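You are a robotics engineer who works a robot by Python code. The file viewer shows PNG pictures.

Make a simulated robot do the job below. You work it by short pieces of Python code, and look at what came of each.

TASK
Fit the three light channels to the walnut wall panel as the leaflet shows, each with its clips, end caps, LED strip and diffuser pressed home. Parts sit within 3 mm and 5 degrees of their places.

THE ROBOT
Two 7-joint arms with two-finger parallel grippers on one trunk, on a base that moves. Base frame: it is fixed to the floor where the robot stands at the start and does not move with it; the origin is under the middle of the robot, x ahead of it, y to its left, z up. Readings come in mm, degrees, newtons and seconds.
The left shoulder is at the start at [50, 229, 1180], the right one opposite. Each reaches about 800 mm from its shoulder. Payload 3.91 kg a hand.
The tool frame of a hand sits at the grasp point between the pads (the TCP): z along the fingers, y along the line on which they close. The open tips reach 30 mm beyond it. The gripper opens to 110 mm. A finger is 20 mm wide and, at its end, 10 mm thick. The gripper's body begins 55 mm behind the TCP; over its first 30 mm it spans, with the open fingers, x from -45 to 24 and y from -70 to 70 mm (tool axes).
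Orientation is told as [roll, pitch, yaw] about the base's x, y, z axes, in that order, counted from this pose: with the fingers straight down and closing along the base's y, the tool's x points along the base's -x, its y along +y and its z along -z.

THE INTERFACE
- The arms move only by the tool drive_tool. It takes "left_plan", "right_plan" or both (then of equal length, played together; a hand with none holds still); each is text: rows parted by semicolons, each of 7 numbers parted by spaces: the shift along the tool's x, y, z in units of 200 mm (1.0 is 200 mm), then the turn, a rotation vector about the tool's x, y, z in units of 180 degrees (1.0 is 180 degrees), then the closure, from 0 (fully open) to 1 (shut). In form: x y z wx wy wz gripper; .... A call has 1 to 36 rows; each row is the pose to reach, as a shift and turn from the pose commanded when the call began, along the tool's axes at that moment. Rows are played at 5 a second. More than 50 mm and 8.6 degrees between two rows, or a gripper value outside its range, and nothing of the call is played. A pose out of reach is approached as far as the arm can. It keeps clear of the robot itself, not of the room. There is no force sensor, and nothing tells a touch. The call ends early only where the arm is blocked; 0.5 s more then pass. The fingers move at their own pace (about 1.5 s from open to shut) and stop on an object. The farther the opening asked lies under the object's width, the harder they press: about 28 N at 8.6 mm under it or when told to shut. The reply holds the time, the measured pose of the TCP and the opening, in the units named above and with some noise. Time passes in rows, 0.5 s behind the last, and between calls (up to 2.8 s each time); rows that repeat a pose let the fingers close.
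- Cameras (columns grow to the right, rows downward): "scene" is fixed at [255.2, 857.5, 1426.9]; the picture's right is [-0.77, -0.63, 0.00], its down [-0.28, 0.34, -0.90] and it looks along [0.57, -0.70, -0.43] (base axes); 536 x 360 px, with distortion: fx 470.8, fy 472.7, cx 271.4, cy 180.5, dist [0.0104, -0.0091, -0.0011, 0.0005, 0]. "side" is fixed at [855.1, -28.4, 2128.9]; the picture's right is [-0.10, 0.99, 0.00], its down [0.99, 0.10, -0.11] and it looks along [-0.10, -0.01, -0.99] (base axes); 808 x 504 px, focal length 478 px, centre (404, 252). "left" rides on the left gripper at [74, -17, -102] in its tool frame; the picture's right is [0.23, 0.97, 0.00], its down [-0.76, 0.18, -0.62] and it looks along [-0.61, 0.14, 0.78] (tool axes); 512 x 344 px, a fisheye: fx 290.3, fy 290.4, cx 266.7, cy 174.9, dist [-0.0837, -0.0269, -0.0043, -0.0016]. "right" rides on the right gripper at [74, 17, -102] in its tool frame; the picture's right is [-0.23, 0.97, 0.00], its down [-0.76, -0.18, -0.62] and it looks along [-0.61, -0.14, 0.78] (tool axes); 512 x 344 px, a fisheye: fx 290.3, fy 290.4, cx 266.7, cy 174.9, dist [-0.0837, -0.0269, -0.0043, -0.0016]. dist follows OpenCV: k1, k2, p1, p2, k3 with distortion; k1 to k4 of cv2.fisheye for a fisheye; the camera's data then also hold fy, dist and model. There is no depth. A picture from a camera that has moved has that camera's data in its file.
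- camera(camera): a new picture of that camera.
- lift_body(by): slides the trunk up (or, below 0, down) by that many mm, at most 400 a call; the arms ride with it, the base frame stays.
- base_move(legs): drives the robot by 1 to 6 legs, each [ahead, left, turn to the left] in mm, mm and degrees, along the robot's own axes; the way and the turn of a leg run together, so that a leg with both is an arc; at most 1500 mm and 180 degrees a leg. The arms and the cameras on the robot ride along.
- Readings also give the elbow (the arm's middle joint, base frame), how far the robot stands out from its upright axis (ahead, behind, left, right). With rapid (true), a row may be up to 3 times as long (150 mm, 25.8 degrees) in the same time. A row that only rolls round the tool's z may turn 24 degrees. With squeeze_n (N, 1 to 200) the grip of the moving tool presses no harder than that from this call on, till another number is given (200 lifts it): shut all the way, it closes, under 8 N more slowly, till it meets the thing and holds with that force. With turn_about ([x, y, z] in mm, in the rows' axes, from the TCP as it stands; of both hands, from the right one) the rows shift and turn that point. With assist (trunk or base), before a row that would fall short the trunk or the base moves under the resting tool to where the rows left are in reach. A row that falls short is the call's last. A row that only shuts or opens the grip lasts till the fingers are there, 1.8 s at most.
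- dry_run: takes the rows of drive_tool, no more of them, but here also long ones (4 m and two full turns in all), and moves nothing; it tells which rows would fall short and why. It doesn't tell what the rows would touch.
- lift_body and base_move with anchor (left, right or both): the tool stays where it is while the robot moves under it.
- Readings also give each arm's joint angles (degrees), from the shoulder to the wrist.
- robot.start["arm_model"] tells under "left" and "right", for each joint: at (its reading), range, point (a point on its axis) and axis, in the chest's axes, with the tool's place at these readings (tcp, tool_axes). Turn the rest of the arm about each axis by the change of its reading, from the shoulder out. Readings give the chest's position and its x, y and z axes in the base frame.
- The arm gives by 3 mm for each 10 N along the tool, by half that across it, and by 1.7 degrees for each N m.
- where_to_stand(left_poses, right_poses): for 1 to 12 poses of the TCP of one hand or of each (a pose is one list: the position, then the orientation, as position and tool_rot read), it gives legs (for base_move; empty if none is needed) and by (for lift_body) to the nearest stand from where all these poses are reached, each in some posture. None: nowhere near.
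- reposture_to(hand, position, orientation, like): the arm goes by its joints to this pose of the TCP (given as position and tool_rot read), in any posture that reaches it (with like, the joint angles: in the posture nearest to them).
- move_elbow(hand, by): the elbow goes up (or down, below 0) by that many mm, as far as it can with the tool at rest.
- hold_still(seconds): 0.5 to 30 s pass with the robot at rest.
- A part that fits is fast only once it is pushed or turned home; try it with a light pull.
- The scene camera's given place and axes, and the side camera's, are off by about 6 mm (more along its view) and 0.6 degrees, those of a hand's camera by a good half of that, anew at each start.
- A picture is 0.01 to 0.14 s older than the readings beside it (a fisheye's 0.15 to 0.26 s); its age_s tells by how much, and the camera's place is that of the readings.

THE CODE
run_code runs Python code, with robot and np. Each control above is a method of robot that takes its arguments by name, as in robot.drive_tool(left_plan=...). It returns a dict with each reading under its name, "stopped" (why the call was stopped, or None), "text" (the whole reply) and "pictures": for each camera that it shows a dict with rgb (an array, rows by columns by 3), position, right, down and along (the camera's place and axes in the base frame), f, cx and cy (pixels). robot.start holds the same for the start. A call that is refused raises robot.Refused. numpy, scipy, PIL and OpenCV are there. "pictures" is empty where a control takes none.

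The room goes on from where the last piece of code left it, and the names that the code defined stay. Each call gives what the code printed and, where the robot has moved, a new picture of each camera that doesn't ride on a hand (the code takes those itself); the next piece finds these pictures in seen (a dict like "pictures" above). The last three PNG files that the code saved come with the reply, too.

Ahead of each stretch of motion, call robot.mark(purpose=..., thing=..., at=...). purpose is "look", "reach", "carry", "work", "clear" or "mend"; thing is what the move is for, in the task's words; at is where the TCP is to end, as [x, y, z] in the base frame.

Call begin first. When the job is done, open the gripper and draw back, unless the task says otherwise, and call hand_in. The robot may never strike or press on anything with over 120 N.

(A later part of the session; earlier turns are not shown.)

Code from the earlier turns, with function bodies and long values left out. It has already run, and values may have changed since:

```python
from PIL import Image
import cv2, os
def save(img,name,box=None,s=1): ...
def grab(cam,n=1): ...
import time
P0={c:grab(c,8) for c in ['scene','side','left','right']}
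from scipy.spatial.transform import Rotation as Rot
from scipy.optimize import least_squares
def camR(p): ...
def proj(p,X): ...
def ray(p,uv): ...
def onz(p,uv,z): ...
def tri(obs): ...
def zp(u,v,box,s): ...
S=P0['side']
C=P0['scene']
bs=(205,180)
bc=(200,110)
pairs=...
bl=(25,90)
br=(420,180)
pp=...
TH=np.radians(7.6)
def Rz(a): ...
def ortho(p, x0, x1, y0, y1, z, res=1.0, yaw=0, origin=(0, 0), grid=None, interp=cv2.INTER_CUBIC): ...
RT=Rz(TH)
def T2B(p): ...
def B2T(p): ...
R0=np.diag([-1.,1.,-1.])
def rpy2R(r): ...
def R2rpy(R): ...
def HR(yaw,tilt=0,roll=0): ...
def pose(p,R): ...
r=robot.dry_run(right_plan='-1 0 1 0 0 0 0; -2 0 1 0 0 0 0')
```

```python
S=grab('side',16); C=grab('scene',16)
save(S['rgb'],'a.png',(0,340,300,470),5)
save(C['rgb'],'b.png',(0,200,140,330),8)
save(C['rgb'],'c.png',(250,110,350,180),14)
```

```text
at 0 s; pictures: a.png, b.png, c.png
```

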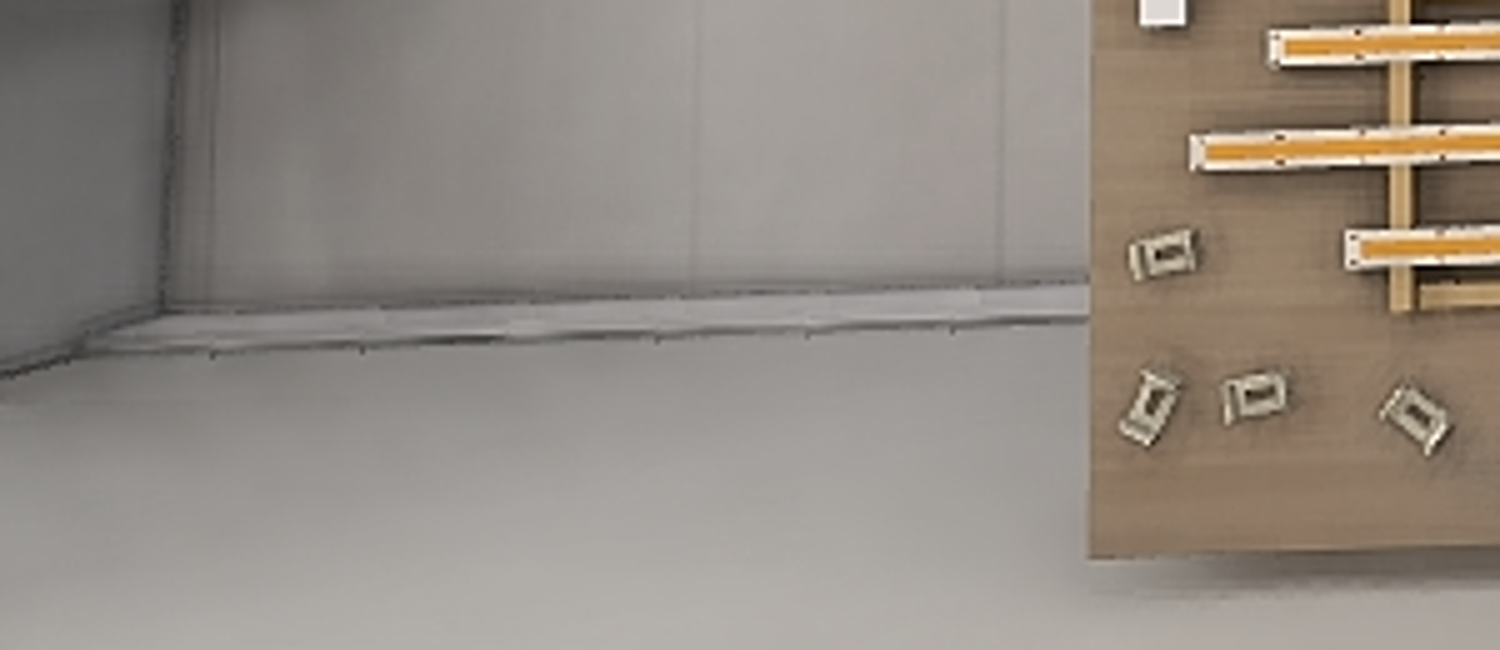

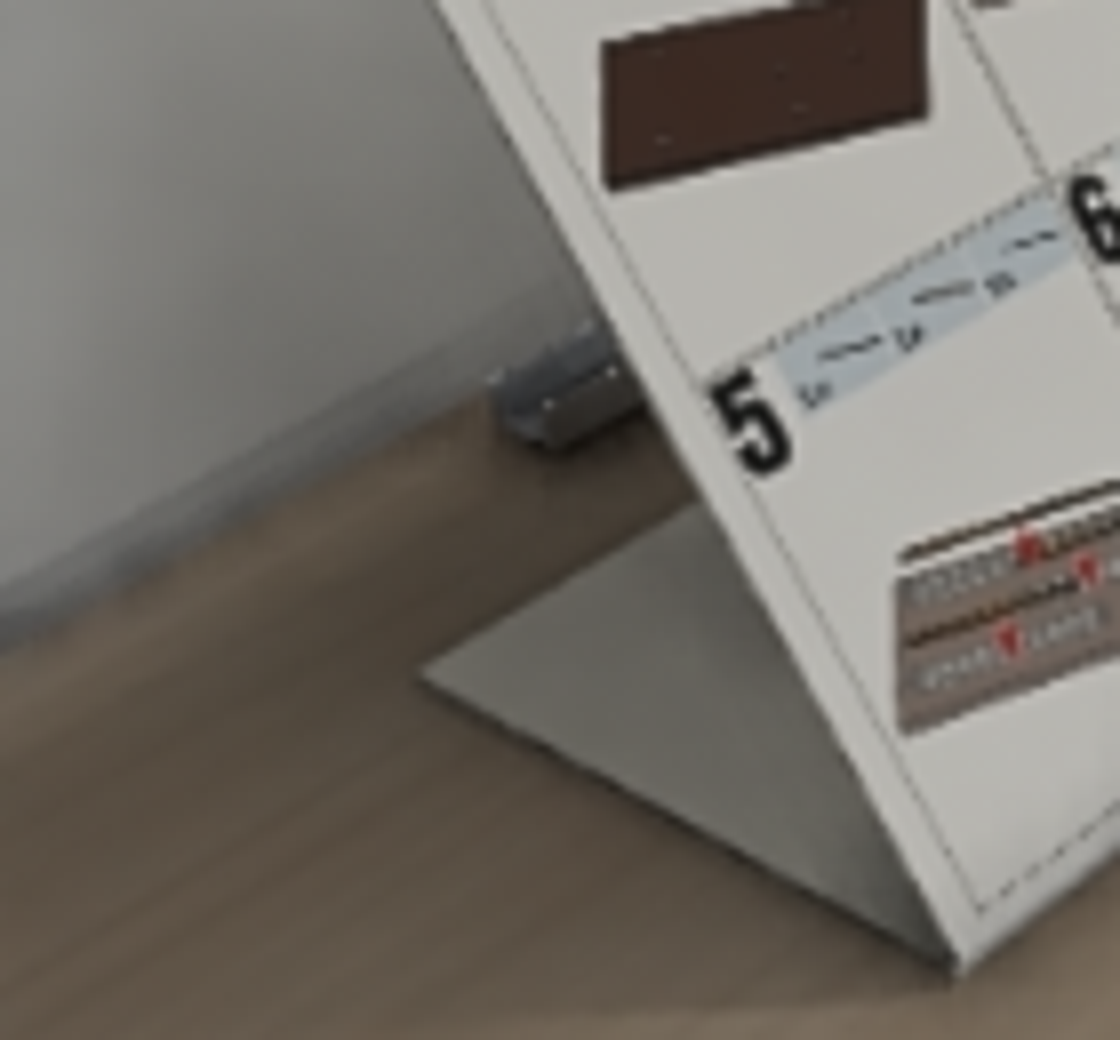

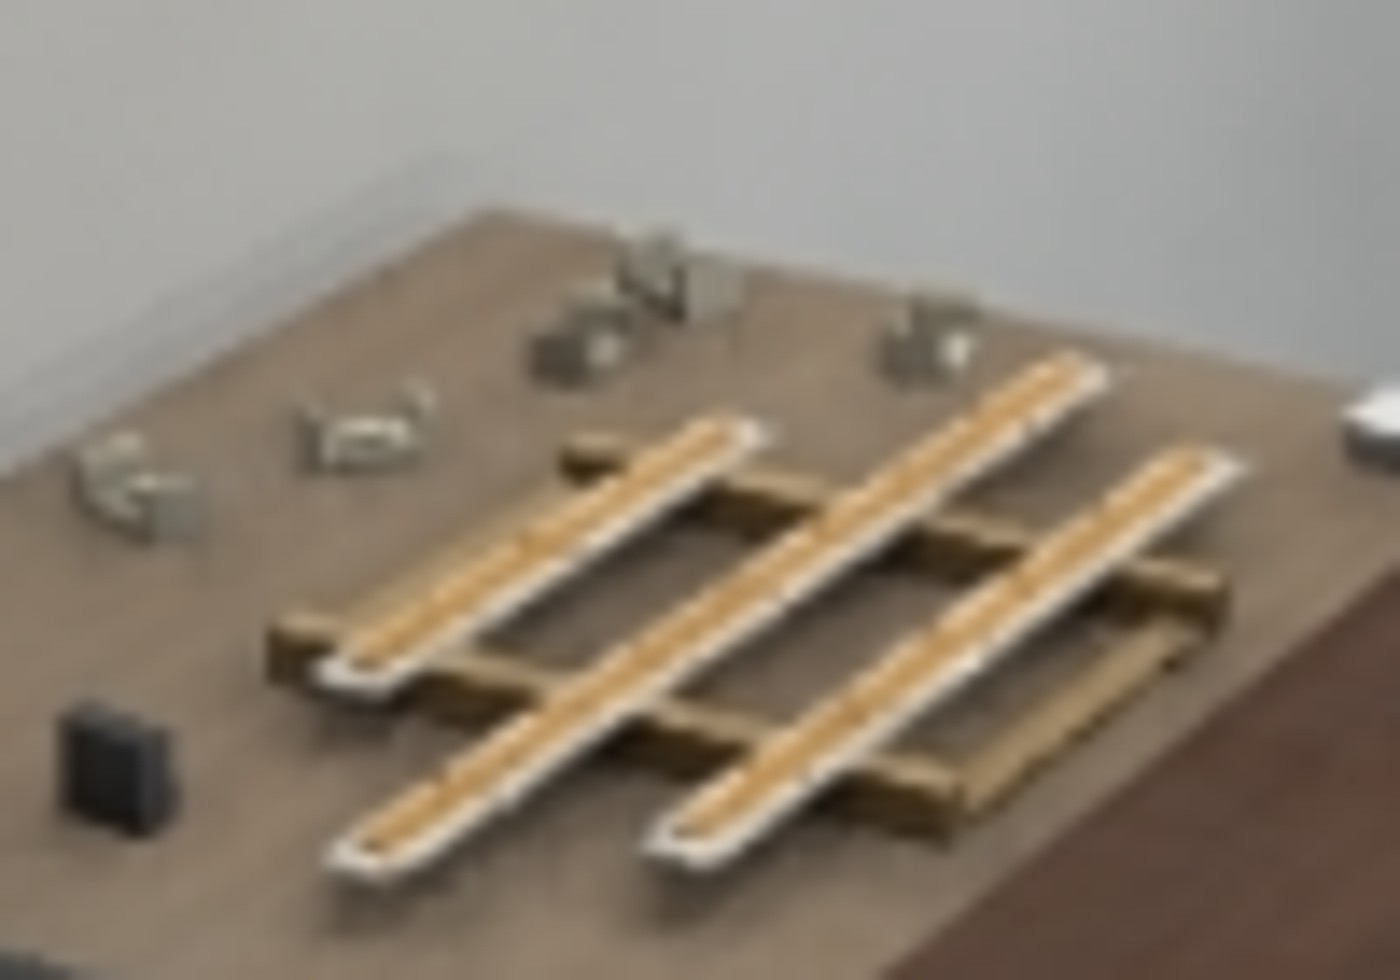

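```python
AM=robot.start['arm_model']
def rodr(a,t):
    K=np.array([[0,-a[2],a[1]],[a[2],0,-a[0]],[-a[1],a[0],0]]); return np.eye(3)+np.sin(t)*K+(1-np.cos(t))*K@K
_AM={h:dict(at=np.array(AM[h]['at']),pt=np.array(AM[h]['point']),ax=np.array(AM[h]['axis'])/np.linalg.norm(AM[h]['axis'],axis=1)[:,None],tcp=np.array(AM[h]['tcp']),R=np.array(AM[h]['tool_axes']).T,rng=np.array(AM[h]['range'])) for h in ('left','right')}
def fk(h,q,full=False):
    m=_AM[h]; R=np.eye(3); t=np.zeros(3); pts=[];axs=[]
    for i in range(7):
        pts.append(R@m['pt'][i]+t); axs.append(R@m['ax'][i])
        Ri=rodr(m['ax'][i],np.radians(q[i]-m['at'][i])); ti=m['pt'][i]-Ri@m['pt'][i]
        t=R@ti+t; R=R@Ri
    p=R@m['tcp']+t; Rt=R@m['R']
    return (p,Rt,np.array(pts),np.array(axs)) if full else (p,Rt)
for h in ('left','right'):
    for q4 in (2,10,20,30,45,60,90,120,144):
        q=_AM[h]['at'].copy(); q[3]=q4; p,R,pts,ax=fk(h,q,True); print(h,q4,np.linalg.norm(pts[5]-pts[1]).round(1),end='; ')
    print()
    print(fk(h,np.zeros(7),True))
```

```text
left 2 610.6; left 10 611.1; left 20 607.7; left 30 599.6; left 45 578.9; left 60 548.3; left 90 459.7; left 120 339.8; left 144 226.8; 
(array([  49.96,  229.05, -799.98]), array([[-1.,  0., -0.],
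       [ 0.,  1.,  0.],
       [ 0.,  0., -1.]]), array([[  50.  ,  164.6 ,    0.  ],
       [  50.  ,  229.  ,    0.  ],
       [  50.01,  229.  ,  -93.02],
       [  70.01,  229.04, -309.99],
       [  49.98,  229.02, -406.05],
       [  49.97,  229.04, -609.98],
       [  49.97,  229.05, -664.98]]), array([[ 0., -1.,  0.],
       [ 1.,  0.,  0.],
       [-0., -0.,  1.],
       [ 0., -1., -0.],
       [-0., -0.,  1.],
       [-0., -1., -0.],
       [ 0., -0.,  1.]]))
right 2 610.6; right 10 611.2; right 20 607.7; right 30 599.6; right 45 578.9; right 60 548.3; right 90 459.7; right 120 339.8; right 144 226.7; 
(array([  49.9 , -228.98, -799.99]), array([[-1., -0., -0.],
       [-0.,  1.,  0.],
       [ 0., -0., -1.]]), array([[  50.  , -164.6 ,    0.  ],
       [  50.  , -229.  ,    0.  ],
       [  50.04, -228.99,  -92.96],
       [  69.96, -229.04, -310.01],
       [  49.95, -228.99, -406.03],
       [  49.89, -228.98, -609.99],
       [  49.9 , -229.  , -664.99]]), array([[ 0., -1.,  0.],
       [-1.,  0.,  0.],
       [-0.,  0., -1.],
       [-0., -1., -0.],
       [-0.,  0., -1.],
       [ 0., -1., -0.],
       [-0.,  0., -1.]]))
at 0 s; pictures: none, as the robot has not moved
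```

```python
r=robot.camera(camera='right'); print({k:v for k,v in r.items() if k!='pictures'})
for i in range(4):
    p=robot.camera(camera='right')['pictures']['right']; print(p['position'],np.round(p['along']*1000,1),p['age_s'])
clipsT={k:B2T([*v,855]) for k,v in {1:(1180,-50),2:(1209,-243),3:(1195,-310),4:(1193,-394),5:(1204,-448),6:(1127,-451)}.items()}
print(clipsT)
import re
def wts(**k):
    t=time.time(); r=robot.where_to_stand(**k)
    if r.get('legs') is None: return None
    x=sum(l[0] for l in r['legs']); y=sum(l[1] for l in r['legs']); a=sum(l[2] for l in r['legs'])
    return r['legs'],r['by'],B2T([x,y,0])[:2],a-7.6,round(time.time()-t,1)
for k,yaw in {1:120,2:70,3:-40,4:10,5:60,6:10}.items():
    c=clipsT[k]; print(k,wts(right_poses=[pose([c[0],c[1],883],HR(yaw,0))]))
```

```text
{'stopped': None, 'text': 'taken', 'taken': ''}
[ 301.1 -282.3 1243.9] [ 607.6 -143.1 -781.3] 0.233
[ 301.1 -282.3 1243.9] [ 607.6 -143.1 -781.3] 0.233
[ 301.1 -282.3 1243.9] [ 607.6 -143.1 -781.3] 0.233
[ 301.1 -282.3 1243.9] [ 607.6 -143.1 -781.3] 0.233
{1: array([1163.02, -205.62,  855.  ]), 2: array([1166.24, -400.76,  855.  ]), 3: array([1143.5 , -465.32,  855.  ]), 4: array([1130.41, -548.32,  855.  ]), 5: array([1134.17, -603.3 ,  855.  ]), 6: array([1057.45, -596.09,  855.  ])}
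1 ([[375.0, -75.0, 0.0], [0.0, 0.0, 90.0]], -100.0, array([ 361.79, -123.94]), 82.4, 0.5)
2 ([[975.0, -825.0, 0.0], [0.0, 0.0, 90.0]], -100.0, array([ 857.32, -946.7 ]), 82.4, 0.5)
3 ([[900.0, -825.0, 0.0], [0.0, 0.0, 90.0]], 0.0, array([ 782.98, -936.78]), 82.4, 0.5)
4 ([[900.0, -825.0, 0.0], [0.0, 0.0, 90.0]], 0.0, array([ 782.98, -936.78]), 82.4, 0.4)
5 ([[900.0, -825.0, 0.0], [0.0, 0.0, 60.0]], 0.0, array([ 782.98, -936.78]), 52.4, 0.5)
6 ([[375.0, -375.0, 0.0], [0.0, 0.0, 60.0]], -100.0, array([ 322.11, -421.3 ]), 52.4, 0.6)
at 0 s; pictures: scene, side
```

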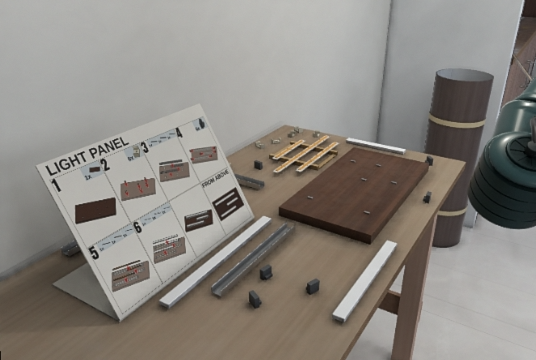

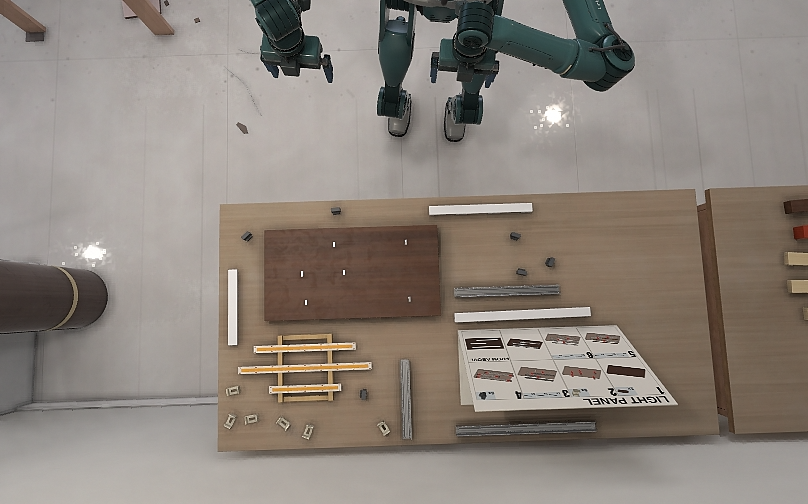

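```python
Z={h:fk(h,np.zeros(7),True) for h in ('left','right')}
def wrap(a): return (np.asarray(a)+180)%360-180
def ik_all(h,p,R,psis=np.arange(-180,180,5)):
    # p,R in chest axes. psi: 0 = elbow straight down, + = outwards/up
    sg=1 if h=='left' else -1
    Sh=np.array([50,229*sg,0.]); W=p-190*R[:,2]; d=np.linalg.norm(W-Sh)
    E0=np.array([20,0,-310.]); F0=np.array([-20,0,-300.])
    q4s=np.radians(np.arange(7.5,144.01,0.05)); 
    Fx=F0[0]*np.cos(q4s)-F0[2]*np.sin(q4s); Fz=F0[0]*np.sin(q4s)+F0[2]*np.cos(q4s)
    ds=np.hypot(E0[0]+Fx,E0[2]+Fz)
    if d>ds.max() or d<ds.min(): return d,[]
    i=np.argmin(abs(ds-d)); q4=q4s[i]; W0=E0+np.array([Fx[i],0,Fz[i]])
    a0=W0/np.linalg.norm(W0); b0=E0-a0*(E0@a0); b0/=np.linalg.norm(b0); M0=np.stack([a0,b0,np.cross(a0,b0)],1)
    a=(W-Sh)/d; dn=np.array([0,0,-1.]); dn=dn-a*(dn@a); dn/=np.linalg.norm(dn); out=np.cross(a,dn)*sg
    R4=rodr(np.array([0,-1.,0]),q4); res=[]; rng=_AM[h]['rng']
    for ps in psis:
        b=dn*np.cos(np.radians(ps))+out*np.sin(np.radians(ps)); Rs=np.stack([a,b,np.cross(a,b)],1)@M0.T
        e=Rot.from_matrix(Rs).as_euler('YXZ',degrees=True)
        Rw=(Rs@R4).T@R@R0.T; w=Rot.from_matrix(Rw).as_euler('ZYZ',degrees=True)
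        for e_ in (e,[e[0]+180,180-e[1],e[2]+180]):
            for w_ in (w,[w[0]+180,-w[1],w[2]+180]):
                q=wrap([-e_[0],sg*e_[1],sg*e_[2],np.degrees(q4),sg*w_[0],-w_[1],sg*w_[2]])
                mg=np.minimum(q-rng[:,0],rng[:,1]-q)
                if mg.min()>0: res.append((ps,q,Sh+Rs@E0,mg))
    return d,res
q=_AM['right']['at']; p,R=fk('right',q); d,res=ik_all('right',p,R)
for ps,qq,E,mg in res:
    if np.abs(qq-q).max()<6: print(ps,qq,E,fk('right',qq)[0]-p)
q=_AM['left']['at']; p,R=fk('left',q); d,res=ik_all('left',p,R)
for ps,qq,E,mg in res:
    if np.abs(qq-q).max()<6: print(ps,qq,E,fk('left',qq)[0]-p)
def chk(h,st,pT,R,name='',show=True):
    # st=(u,v,phi,chest z), R in base frame
    Rc=RT@Rz(np.radians(st[2])); c=T2B([st[0],st[1],st[3]])
    d,res=ik_all(h,Rc.T@(T2B(pT)-c),Rc.T@R)
    res=[r for r in res if r[1][5]>0 and r[3][[0,1,2,4,5,6]].min()>4]
    if not show: return d,res
    if not res: print(name,'d=%.0f'%d,'NONE'); return
    ps=[r[0] for r in res]; m=min(res,key=lambda r:abs(r[0]-90))
    print(name,'d=%.0f'%d,'psi',min(ps),max(ps),len(ps),'q@',m[0],m[1].round(0),'elbowT',B2T(c+Rc@m[2]).round(0))
studs={'nr':(685.3,-321.9),'nl':(686,-131.3),'mr':(760.2,-406.9),'ml':(760.6,-296.9),'fr':(835,-397.6),'fl':(835.7,-127.3)}
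st=(360,-555,66,1120)
for k,(yaw,t) in {2:(70,15),3:(-40,0),33:(140,0),4:(10,0),5:(60,0),6:(10,0)}.items():
    c=clipsT[k%10]; R=HR(yaw,t); chk('right',st,np.array([c[0],c[1],853])-30*R[:,2],R,'clip%d'%k)
for k,s in studs.items():
    for t in (0,15):
        R=HR(90,t); chk('right',st,np.array([s[0],s[1],875])-30*R[:,2],R,k+str(t))
```

```text
110 [ -24.65  122.86   39.93  113.75  -58.66   87.53 -138.82] [ 138.59 -482.44  156.28] [ 0.05 -0.03 -0.01]
115 [ -20.3   126.17   33.51  113.75  -55.86   83.95 -141.12] [ 132.2  -472.75  174.16] [ 0.05 -0.03  0.  ]
75 [ 91.04  21.6  -64.18 112.25 -78.48 113.73 -86.69] [344.64 326.4   14.07] [0.06 0.   0.05]
80 [ 95.09  23.24 -68.6  112.25 -76.15 109.62 -87.69] [340.39 334.22  33.21] [0.06 0.   0.05]
85 [ 99.32  24.58 -73.2  112.25 -73.8  105.55 -88.83] [335.11 340.54  52.65] [ 0.06 -0.    0.05]
clip2 d=580 psi -155 125 49 q@ 90 [ 73.  72. -76.  44. -84.  72. 146.] elbowT [ 898. -620. 1092.]
clip3 d=573 psi -180 175 62 q@ 90 [  73.   75.  -75.   48.  -92.   86. -101.] elbowT [ 897. -636. 1096.]
clip33 d=573 psi -180 175 62 q@ 90 [ 73.  75. -75.  48. -92.  86.  79.] elbowT [ 897. -636. 1096.]
clip4 d=546 psi -165 150 55 q@ 90 [  -6.   86.    3.   61.  -93.   86. -153.] elbowT [ 879. -712. 1096.]
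clip5 d=547 psi -180 175 73 q@ 90 [-54.  83.  52.  61. -93.  86. 151.] elbowT [ 867. -740. 1096.]
clip6 d=470 psi -175 155 56 q@ 90 [ 103.  108. -107.   87.  -94.   86. -145.] elbowT [ 833. -794. 1096.]
nr0 d=298 psi 65 130 17 q@ 90 [  86.   58.  -91.  129.  -94.   88. -132.] elbowT [ 893. -539. 1107.]
nr15 d=246 psi 55 135 19 q@ 90 [  83.   67.  -90.  140. -109.   78. -130.] elbowT [ 899. -590. 1102.]
nl0 d=482 psi 55 140 18 q@ 90 [  87.   29.  -91.   84.  -92.   88. -149.] elbowT [ 823. -398. 1107.]
nl15 d=427 psi 40 135 20 q@ 90 [  86.   38.  -91.   99. -103.   75. -141.] elbowT [ 853. -438. 1103.]
mr0 d=261 psi 70 145 17 q@ 90 [  71.   83.  -76.  137.  -95.   88. -150.] elbowT [ 891. -678. 1106.]
mr15 d=223 NONE
ml0 d=351 psi 65 135 17 q@ 90 [  85.   63.  -89.  117.  -94.   88. -149.] elbowT [ 898. -564. 1107.]
ml15 d=304 psi 50 140 21 q@ 90 [  80.   73.  -86.  128. -104.   75. -148.] elbowT [ 899. -621. 1103.]
fr0 d=321 psi -145 120 13 q@ 90 [  56.   86.  -60.  124.  -94.   88. -166.] elbowT [ 886. -694. 1107.]
fr15 d=289 psi -160 -125 8 q@ -125 [119. -18. 123. 131.  95.  65.  47.] elbowT [ 623. -325. 1256.]
fl0 d=536 psi -135 -45 2 q@ -45 [ 64. -19.  42.  65. 131. 110. 128.] elbowT [ 621. -316. 1003.]
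fl15 d=487 psi -35 20 2 q@ 20 [  47.   18.  -11.   82. -151.  110.  167.] elbowT [ 765. -430.  930.]
at 0 s; pictures: none, as the robot has not moved
```

```python
LOG=[]; LAST={}
def note_r(r):
    if 'time_s' in r: LAST.update({k:v for k,v in r.items() if k!='pictures'}); LOG.append({k:v for k,v in r.items() if k not in('pictures','text')})
    return r
note_r(robot.start)
def baseT():
    x,y,a=LAST['robot x, y, heading']; p=B2T([x,y,0]); return np.array([p[0],p[1],a-7.6])
def arc_leg(cur,tgt):
    th=np.radians(tgt[2]-cur[2]); d=Rz(-np.radians(cur[2]))@np.array([tgt[0]-cur[0],tgt[1]-cur[1],0])
    if abs(th)>1e-4: d=Rz(-th/2)@d*(th/(2*np.sin(th/2)))
    return [float(round(d[0],1)),float(round(d[1],1)),float(round(np.degrees(th),1))]
def meas(h): return np.array(LAST[h+'_position'],float),rpy2R(LAST[h+'_tool_rot'])
def chest(): return np.array(LAST['chest position'],float),np.array(LAST['chest axes'],float).T
def status(h=None):
    for hh in ([h] if h else ['left','right']):
        p,R=meas(hh); e=Rot.from_matrix(RT.T@R@R0.T).as_euler('ZYX',degrees=True)
        print(hh,'T',B2T(p).round(1),'yaw,tilt,roll',np.array([e[0],-e[1],e[2]]).round(1),'gap',LAST[hh+'_finger_gap'],'q',np.array(LAST[hh+'_joint angles']).round(0),'elbowT',B2T(LAST[hh+'_elbow']).round(0))
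    print('t',LAST['time_s'],'baseT',baseT().round(1),'chest z',LAST['chest position'][2],'stopped',LAST.get('stopped'))
leg=arc_leg([0,0,-7.6],[352,-555,66]); print(leg)
robot.mark(purpose='reach',thing='first clip',at=[float(v) for v in T2B([1057,-596,883])])
r=note_r(robot.base_move(legs=[leg])); print(r['text']); status()
```

```text
[39.1, -703.6, 73.6]
time_s: 10.3
left_position: [451.3, -144.1, 1129.4]
left_tool_rot: [0.0, 0.0, 68.6]
left_finger_gap: 110.1
left_joint angles: [94.9, 23.2, -68.4, 112.3, -76.3, 109.8, -87.6]
left_elbow: [184.2, -50.5, 1211.8]
right_position: [787.7, -246.1, 1144.9]
right_tool_rot: [0.0, 0.0, 68.6]
right_finger_gap: 109.8
right_joint angles: [-21.0, 125.6, 34.5, 113.8, -56.3, 84.5, -140.7]
right_elbow: [864.4, -534.7, 1350.6]
trunk travel left (down, up): [-400.0, 103.0]
robot x, y, heading: [376.5, -488.1, 69.0]
stands out: [424.0, 295.0, 398.0, 549.0]
chest position: [373.2, -487.7, 1180.4]
chest axes: [[0.3639, 0.9314, 0.0], [-0.9314, 0.3639, 0.0], [0.0, 0.0, 1.0]]
stopped in leg 1: the robot was blocked (the scanner: something stands in the base's way); the commanded pose is now the measured one
left T [ 428.3 -202.5 1129.4] yaw,tilt,roll [61. -0.  0.] gap 110.1 q [ 95.  23. -68. 112. -76. 110. -88.] elbowT [ 176.  -74. 1212.]
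right T [ 748.2 -348.1 1144.9] yaw,tilt,roll [61. -0.  0.] gap 109.8 q [ -21.  126.   34.  114.  -56.   84. -141.] elbowT [ 786. -644. 1351.]
t 10.3 baseT [ 308.6 -533.6   61.4] chest z 1180.4 stopped stopped in leg 1: the robot was blocked (the scanner: something stands in the base's way); the commanded pose is now the measured one
at 10 s; pictures: scene, side
```

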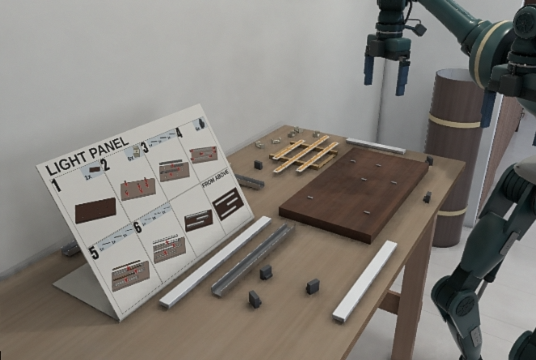

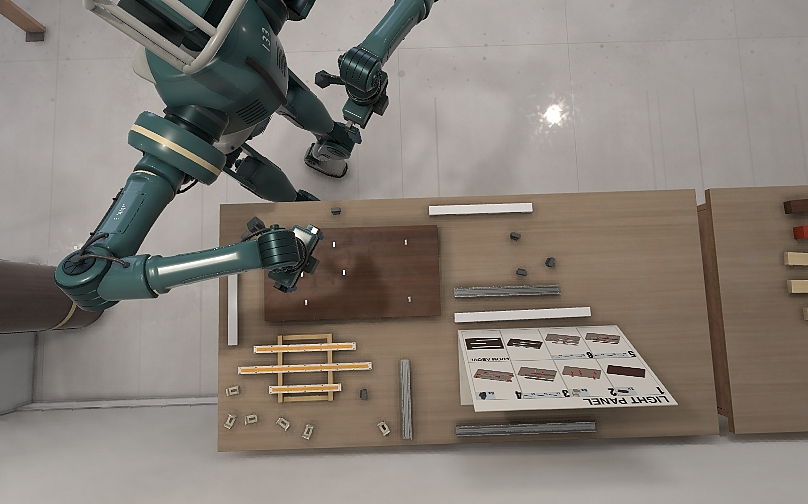

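```python
print('leg foot',B2T(onz(P0['right'],[[241.6,73.5]],0)), B2T(onz(P0['left'],[[135,60],[386,80]],0)))
VIEWS=[]
def look(h,n=4,tag=''):
    p=grab(h,n); p['tcp'],p['R']=meas(h); p['hand']=h; p['q']=np.array(LAST[h+'_joint angles']); p['gap']=LAST[h+'_finger_gap']; p['t']=LAST['time_s']; p['chest']=chest(); p['tag']=tag
    VIEWS.append(p); return p
v0=look('right',6,'standA'); vl=look('left',4,'standA')
for p in (v0,vl):
    print(p['R'].T@(p['position']-p['tcp']), (camR(p)@p['R']).round(4).tolist())
    c,Rc=p['chest']; pf,Rf=fk(p['hand'],p['q']); print('fk diff',c+Rc@pf-p['tcp'])
for h in ('right','left'):
    p=P0[h]; R=rpy2R(robot.start[h+'_tool_rot']); print(R.T@(p['position']-robot.start[h+'_position']),(camR(p)@R).round(4).tolist())
save(v0['rgb'],'a.png',None,3)
S1=grab('side',4); save(S1['rgb'],'b.png',(200,0,460,330),4)
C1=grab('scene',4); save(C1['rgb'],'c.png',(330,0,536,140),6)
```

```text
leg foot [[ 606.17 -571.35    0.  ]] [[ 624.8  -591.74    0.  ]
 [ 624.52  602.37    0.  ]]
[ 75.34  18.49 -99.4 ] [[-0.2265, 0.974, -0.0014], [-0.7614, -0.178, -0.6234], [-0.6075, -0.1401, 0.7819]]
fk diff [-0.48  0.11 -1.16]
[  72.29  -18.34 -100.2 ] [[0.2283, 0.9736, -0.0003], [-0.7615, 0.1784, -0.6231], [-0.6066, 0.1425, 0.7821]]
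fk diff [-0.47  0.28 -0.63]
[ 74.43  14.9  -99.53] [[-0.2277, 0.9737, -0.0019], [-0.7608, -0.1791, -0.6238], [-0.6078, -0.1406, 0.7816]]
[  72.23  -16.95 -101.37] [[0.2249, 0.9744, -0.0007], [-0.7617, 0.1754, -0.6237], [-0.6076, 0.1408, 0.7816]]
at 10 s; pictures: a.png, b.png, c.png
```

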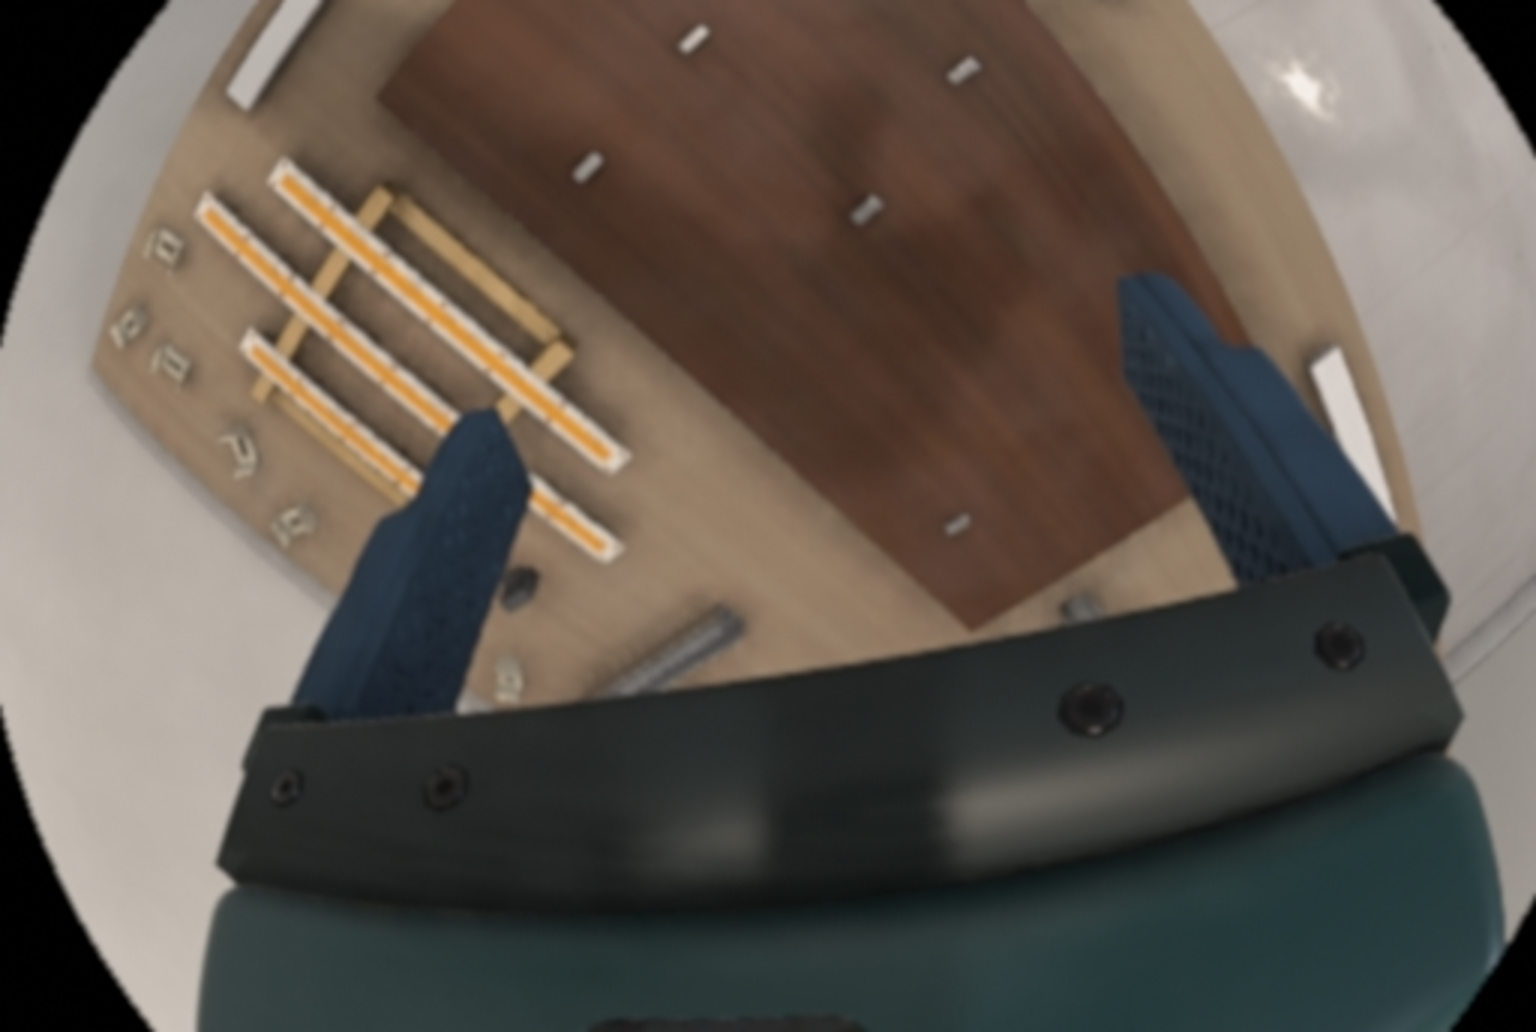

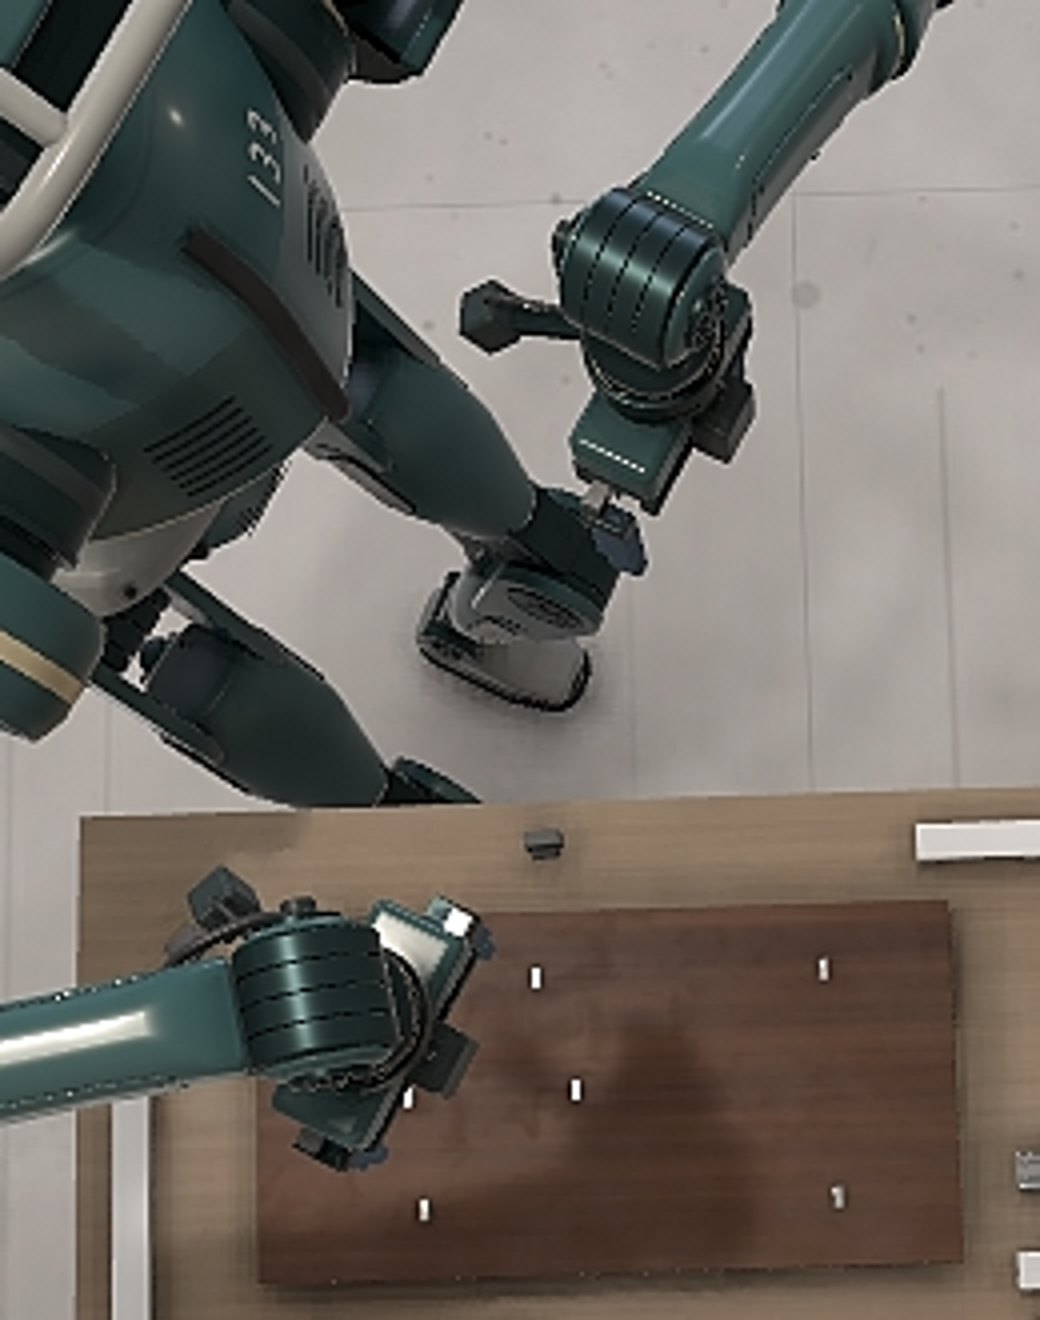

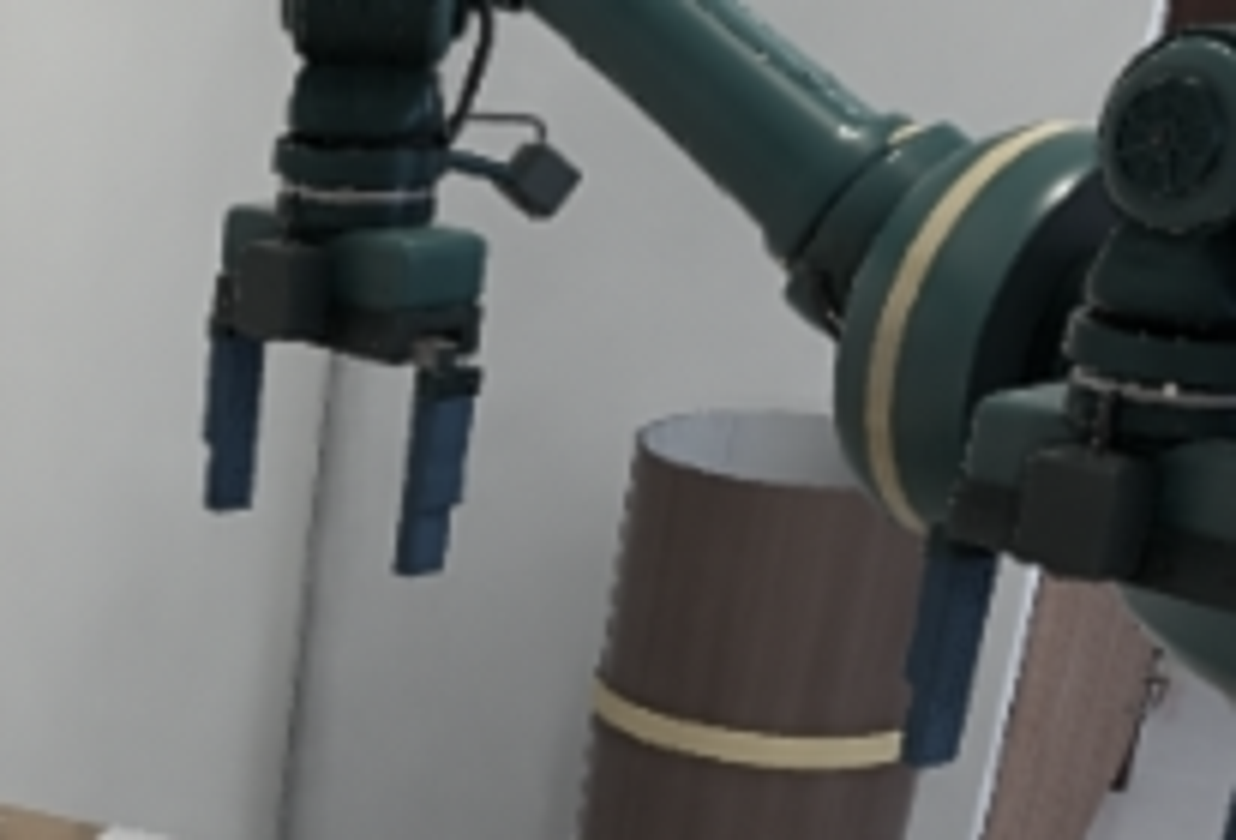

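```python
print(v0['position'],P0['right']['position'],vl['position'],P0['left']['position'])
print(camR(v0)[:,2].round(5).tolist(),camR(P0['right'])[:,2].round(5).tolist())
def toolcam(h,pos,M):
    p=dict(P0[h]); p['position']=np.array(pos,float); p['right'],p['down'],p['along']=M; return p
Rm={h:np.array(AM[h]['tool_axes']).T for h in ('left','right')}
TC0={}
for h in ('left','right'):
    tcp=np.array(AM[h]['tcp'])+[0,0,1180]
    TC0[h]=toolcam(h,Rm[h].T@(P0[h]['position']-tcp),camR(P0[h])@Rm[h]); print(h,TC0[h]['position'],camR(TC0[h]).round(4).tolist())
def overlay(p,segs,box,s,name=None,cam=None,pts=None,gain=1.0):
    src=p['flt'] if 'flt' in p else p['rgb']
    src=np.clip(src*gain,0,255).astype(np.uint8)
    im=np.array(Image.fromarray(src).crop(box).resize((int((box[2]-box[0])*s),int((box[3]-box[1])*s)),Image.BICUBIC))
    cam=cam or p
    for sg in segs:
        a,b=np.asarray(sg[0],float),np.asarray(sg[1],float); col=sg[2] if len(sg)>2 else (0,255,0)
        n=max(2,int(np.linalg.norm(b-a)/6)+2)
        uv=(proj(cam,np.linspace(a,b,n))+0.5-box[:2])*s-0.5
        if np.abs(uv).max()<1e5: cv2.polylines(im,[np.round(uv*16).astype(np.int32)],False,col,1,cv2.LINE_AA,4)
    if pts is not None:
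        for q in (proj(cam,pts)+0.5-box[:2])*s-0.5: cv2.drawMarker(im,(int(round(q[0])),int(round(q[1]))),(255,0,0),cv2.MARKER_CROSS,9,1)
    if name: Image.fromarray(im).save(name)
    return im
def boxsegs(lo,hi,R=np.eye(3),t=np.zeros(3),col=(0,255,0)):
    import itertools
    P=[np.array([(lo,hi)[i][0],(lo,hi)[j][1],(lo,hi)[k][2]],float) for i,j,k in itertools.product((0,1),repeat=3)]
    return [(R@P[a]+t,R@P[b]+t,col) for a in range(8) for b in range(a+1,8) if bin(a^b).count('1')==1]
def fingersegs(gap,col=(0,255,0)): return boxsegs([-10,gap/2,-50],[10,gap/2+10,30],col=col)+boxsegs([-10,-gap/2-10,-50],[10,-gap/2,30],col=col)
for h,n in (('right','a.png'),('left','b.png')):
    nom=toolcam(h,[74,17 if h=='right' else -17,-102],camR(TC0[h]))
    overlay(P0[h],fingersegs(110)+[],(80,70,490,260),3.7,n,cam=TC0[h],pts=None,gain=1.5)
```

```text
[ 743.  -309.5 1244.3] [ 301.1 -282.3 1243.9] [ 442.  -218.1 1229.6] [ 275.9   36.7 1229.4]
[0.00141, 0.62341, -0.7819] [0.00016, 0.62415, -0.78131]
left [  72.6   -15.98 -101.  ] [[0.2264, 0.974, 0.0011], [-0.7614, 0.1777, -0.6234], [-0.6074, 0.1403, 0.7819]]
right [  74.87   15.52 -100.14] [[-0.2284, 0.9736, -0.0001], [-0.7609, -0.1786, -0.6237], [-0.6073, -0.1424, 0.7816]]
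at 10 s; pictures: a.png, b.png
```

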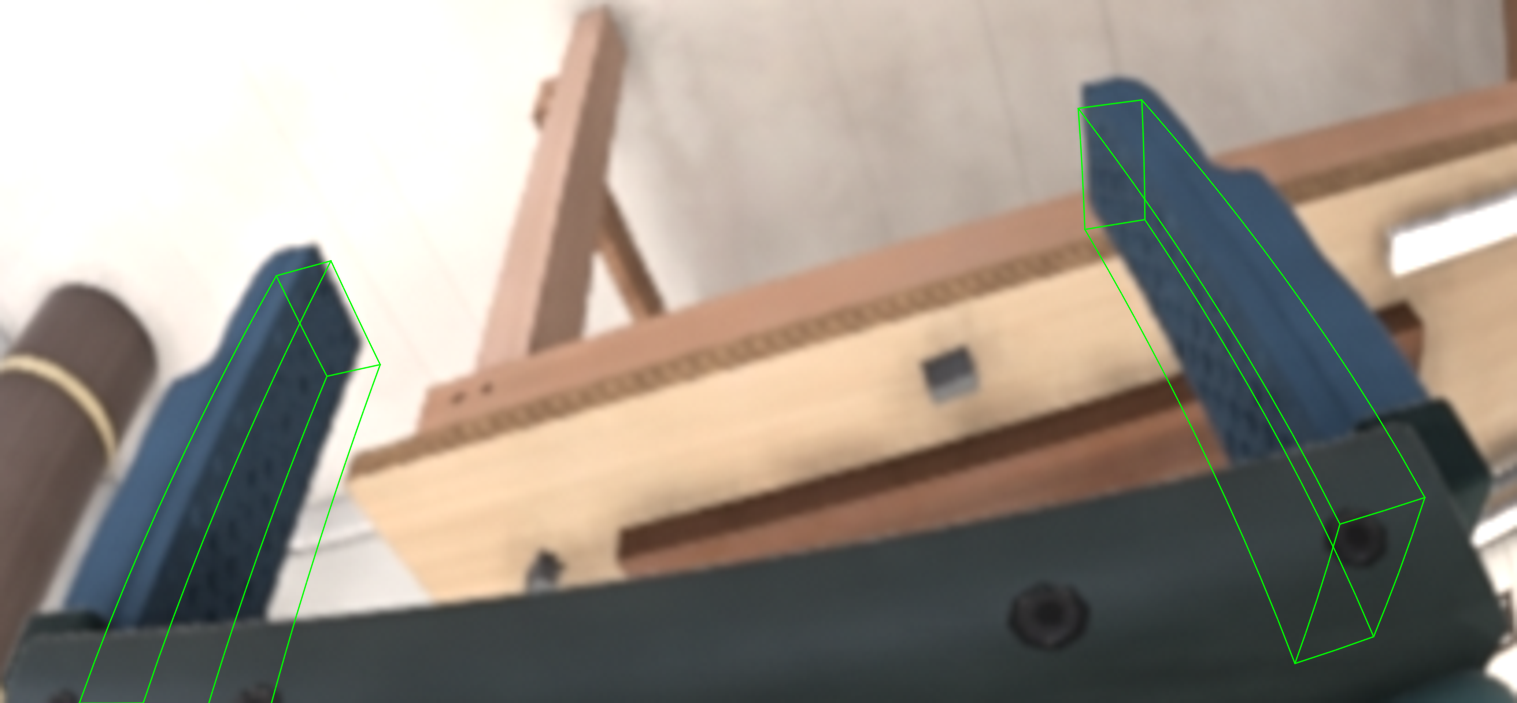

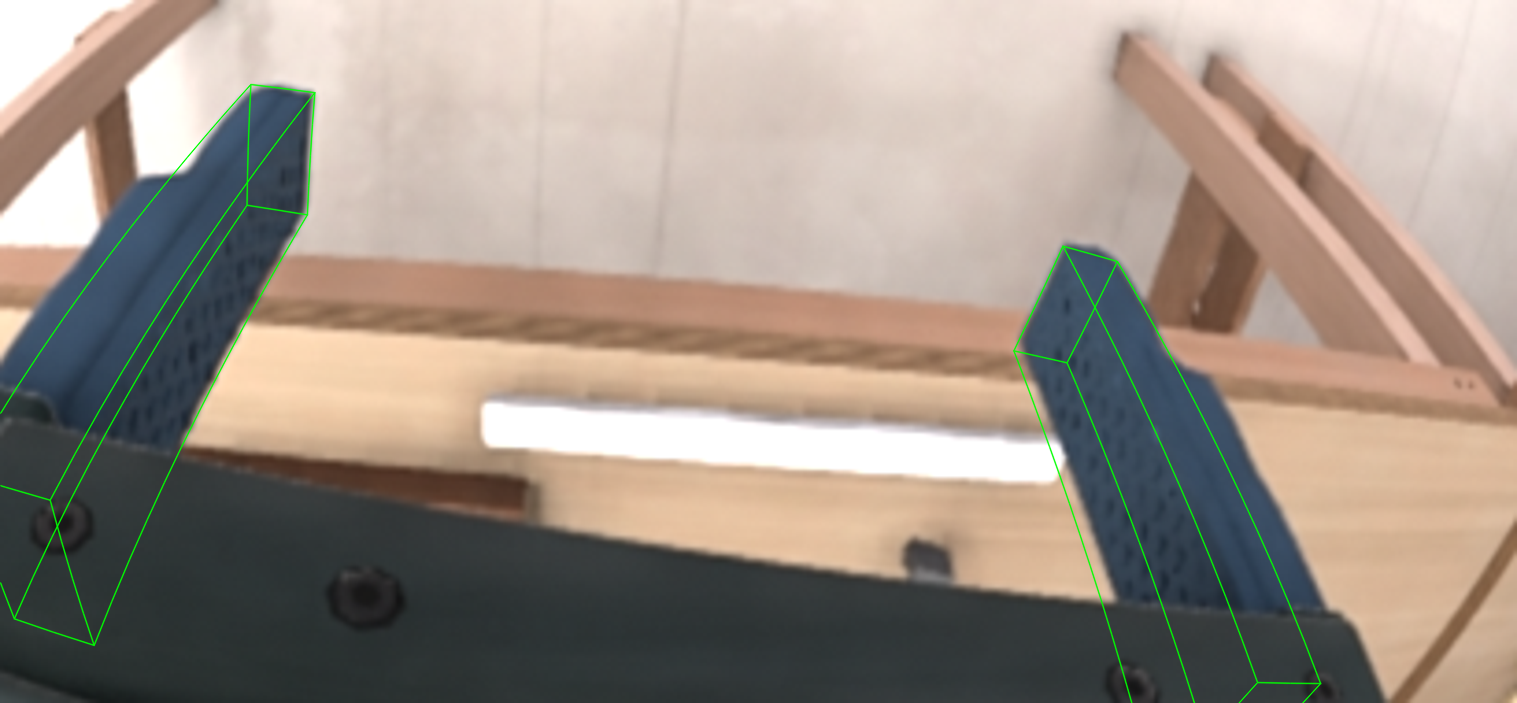

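```python
from scipy.ndimage import map_coordinates, gaussian_filter
def lin(p):
    if '_lin' not in p:
        src=p['flt'] if 'flt' in p else p['rgb'].astype(float)
        p['_lin']=src.astype(np.float32)
    return p['_lin']
def edge_find(p,cam,segs,rad=3.0,step=2.0,ming=2.0):
    # segs: (a,b[,pol]); pol=+1: brighter to the right-hand normal side.  returns (seg index, t, uv, normal, strength)
    img=lin(p); out=[]; ss=np.arange(-rad-1,rad+1.01,0.25)
    for i,sg in enumerate(segs):
        a,b=np.asarray(sg[0],float),np.asarray(sg[1],float)
        L=np.linalg.norm(np.diff(proj(cam,np.linspace(a,b,8)),axis=0),axis=1).sum()
        n=max(1,int(L/step)); ts=(np.arange(n)+0.5)/n
        X=a+ts[:,None]*(b-a); uv=proj(cam,X); d=proj(cam,X+1e-3*(b-a))-uv; d/=np.linalg.norm(d,axis=1)[:,None]; nn=np.stack([-d[:,1],d[:,0]],1)
        for t,u,dd,m in zip(ts,uv,d,nn):
            if not(4<u[0]<img.shape[1]-5 and 4<u[1]<img.shape[0]-5): continue
            pr=0
            for o in (-0.7,0,0.7):
                q=u+o*dd+ss[:,None]*m
                pr=pr+np.stack([map_coordinates(img[:,:,c],[q[:,1],q[:,0]],order=1,mode='nearest') for c in range(3)],1)/3
            g=(pr[8:]-pr[:-8])/2; s=ss[4:-4]
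            gm=np.linalg.norm(g,axis=1)/np.sqrt(3)
            if len(sg)>3 and sg[3] is not None: gm=np.maximum(g@np.asarray(sg[3](a,b,t,u,m) if callable(sg[3]) else sg[3],float),0)
            k=np.argmax(gm)
            if k==0 or k==len(s)-1 or gm[k]<ming: continue
            lo=max(0,k-4);hi=min(len(s),k+5); w=np.maximum(gm[lo:hi]-0.7*gm[k],0); so=(w*s[lo:hi]).sum()/w.sum()
            out.append((i,t,u+so*m,m,gm[k]))
    return out
def edge_res(cam,segs,E):
    if not E: return np.zeros(0)
    X=np.array([np.asarray(segs[i][0],float)+t*(np.asarray(segs[i][1],float)-np.asarray(segs[i][0],float)) for i,t,*_ in E])
    return ((proj(cam,X)-np.array([e[2] for e in E]))*np.array([e[3] for e in E])).sum(1)
def apply_d(p,d):
    q=dict(p); M=camR(p); q['position']=np.asarray(p['position'])+M.T@d[:3]
    q['right'],q['down'],q['along']=Rot.from_rotvec(np.radians(d[3:6])).as_matrix().T@M
    return q
def fin_edges(gap,zmin=-20):
    s=[]
    for sg in (1,-1):
        y=sg*gap/2
        s+=[([-10,y,zmin],[-10,y,27]),([-8,y,30],[8,y,30]),([10,y+sg*1.5,30],[10,y+sg*5,30])]
    return s
DEL={}
for h,vs in (('right',[P0['right'],v0]),('left',[P0['left'],vl])):
    d=np.zeros(6); sg=fin_edges(109.9,-12)
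    for rad in (8,4,2):
        Es=[edge_find(v,apply_d(TC0[h],d),sg,rad) for v in vs]
        f=lambda x: np.concatenate([edge_res(apply_d(TC0[h],x),sg,E) for E in Es]+[x[:3]/2.5*0.5,x[3:]/0.25*0.5])
        o=least_squares(f,d,loss='soft_l1',f_scale=0.3); d=o.x
    print(h,d,apply_d(TC0[h],d)['position'],np.abs(o.fun).mean(),len(o.fun))
    E=Es[0]; rr=edge_res(apply_d(TC0[h],d),sg,E); print([np.round(np.median([r for r,e in zip(rr,E) if e[0]==i]),2) for i in range(6)])
    DEL[h]=d
    overlay(vs[0],fingersegs(109.9),(80,70,490,260),3.7,'a.png' if h=='right' else 'b.png',cam=apply_d(TC0[h],d),gain=1.5)
```

```text
right [ 1.28  2.82  5.23 -0.02 -0.02 -0.13] [ 69.25  15.51 -97.81] 0.22232847786594573 170
[np.float64(-0.07), np.float64(0.16), np.float64(-1.18), np.float64(0.09), np.float64(-0.05), np.float64(1.36)]
left [-0.78  1.5   1.67  0.34  0.08  0.63] [  70.27  -16.23 -100.63] 0.18476576398375344 170
[np.float64(0.01), np.float64(0.07), np.float64(-1.3), np.float64(0.14), np.float64(-0.03), np.float64(0.56)]
at 10 s; pictures: a.png, b.png
```

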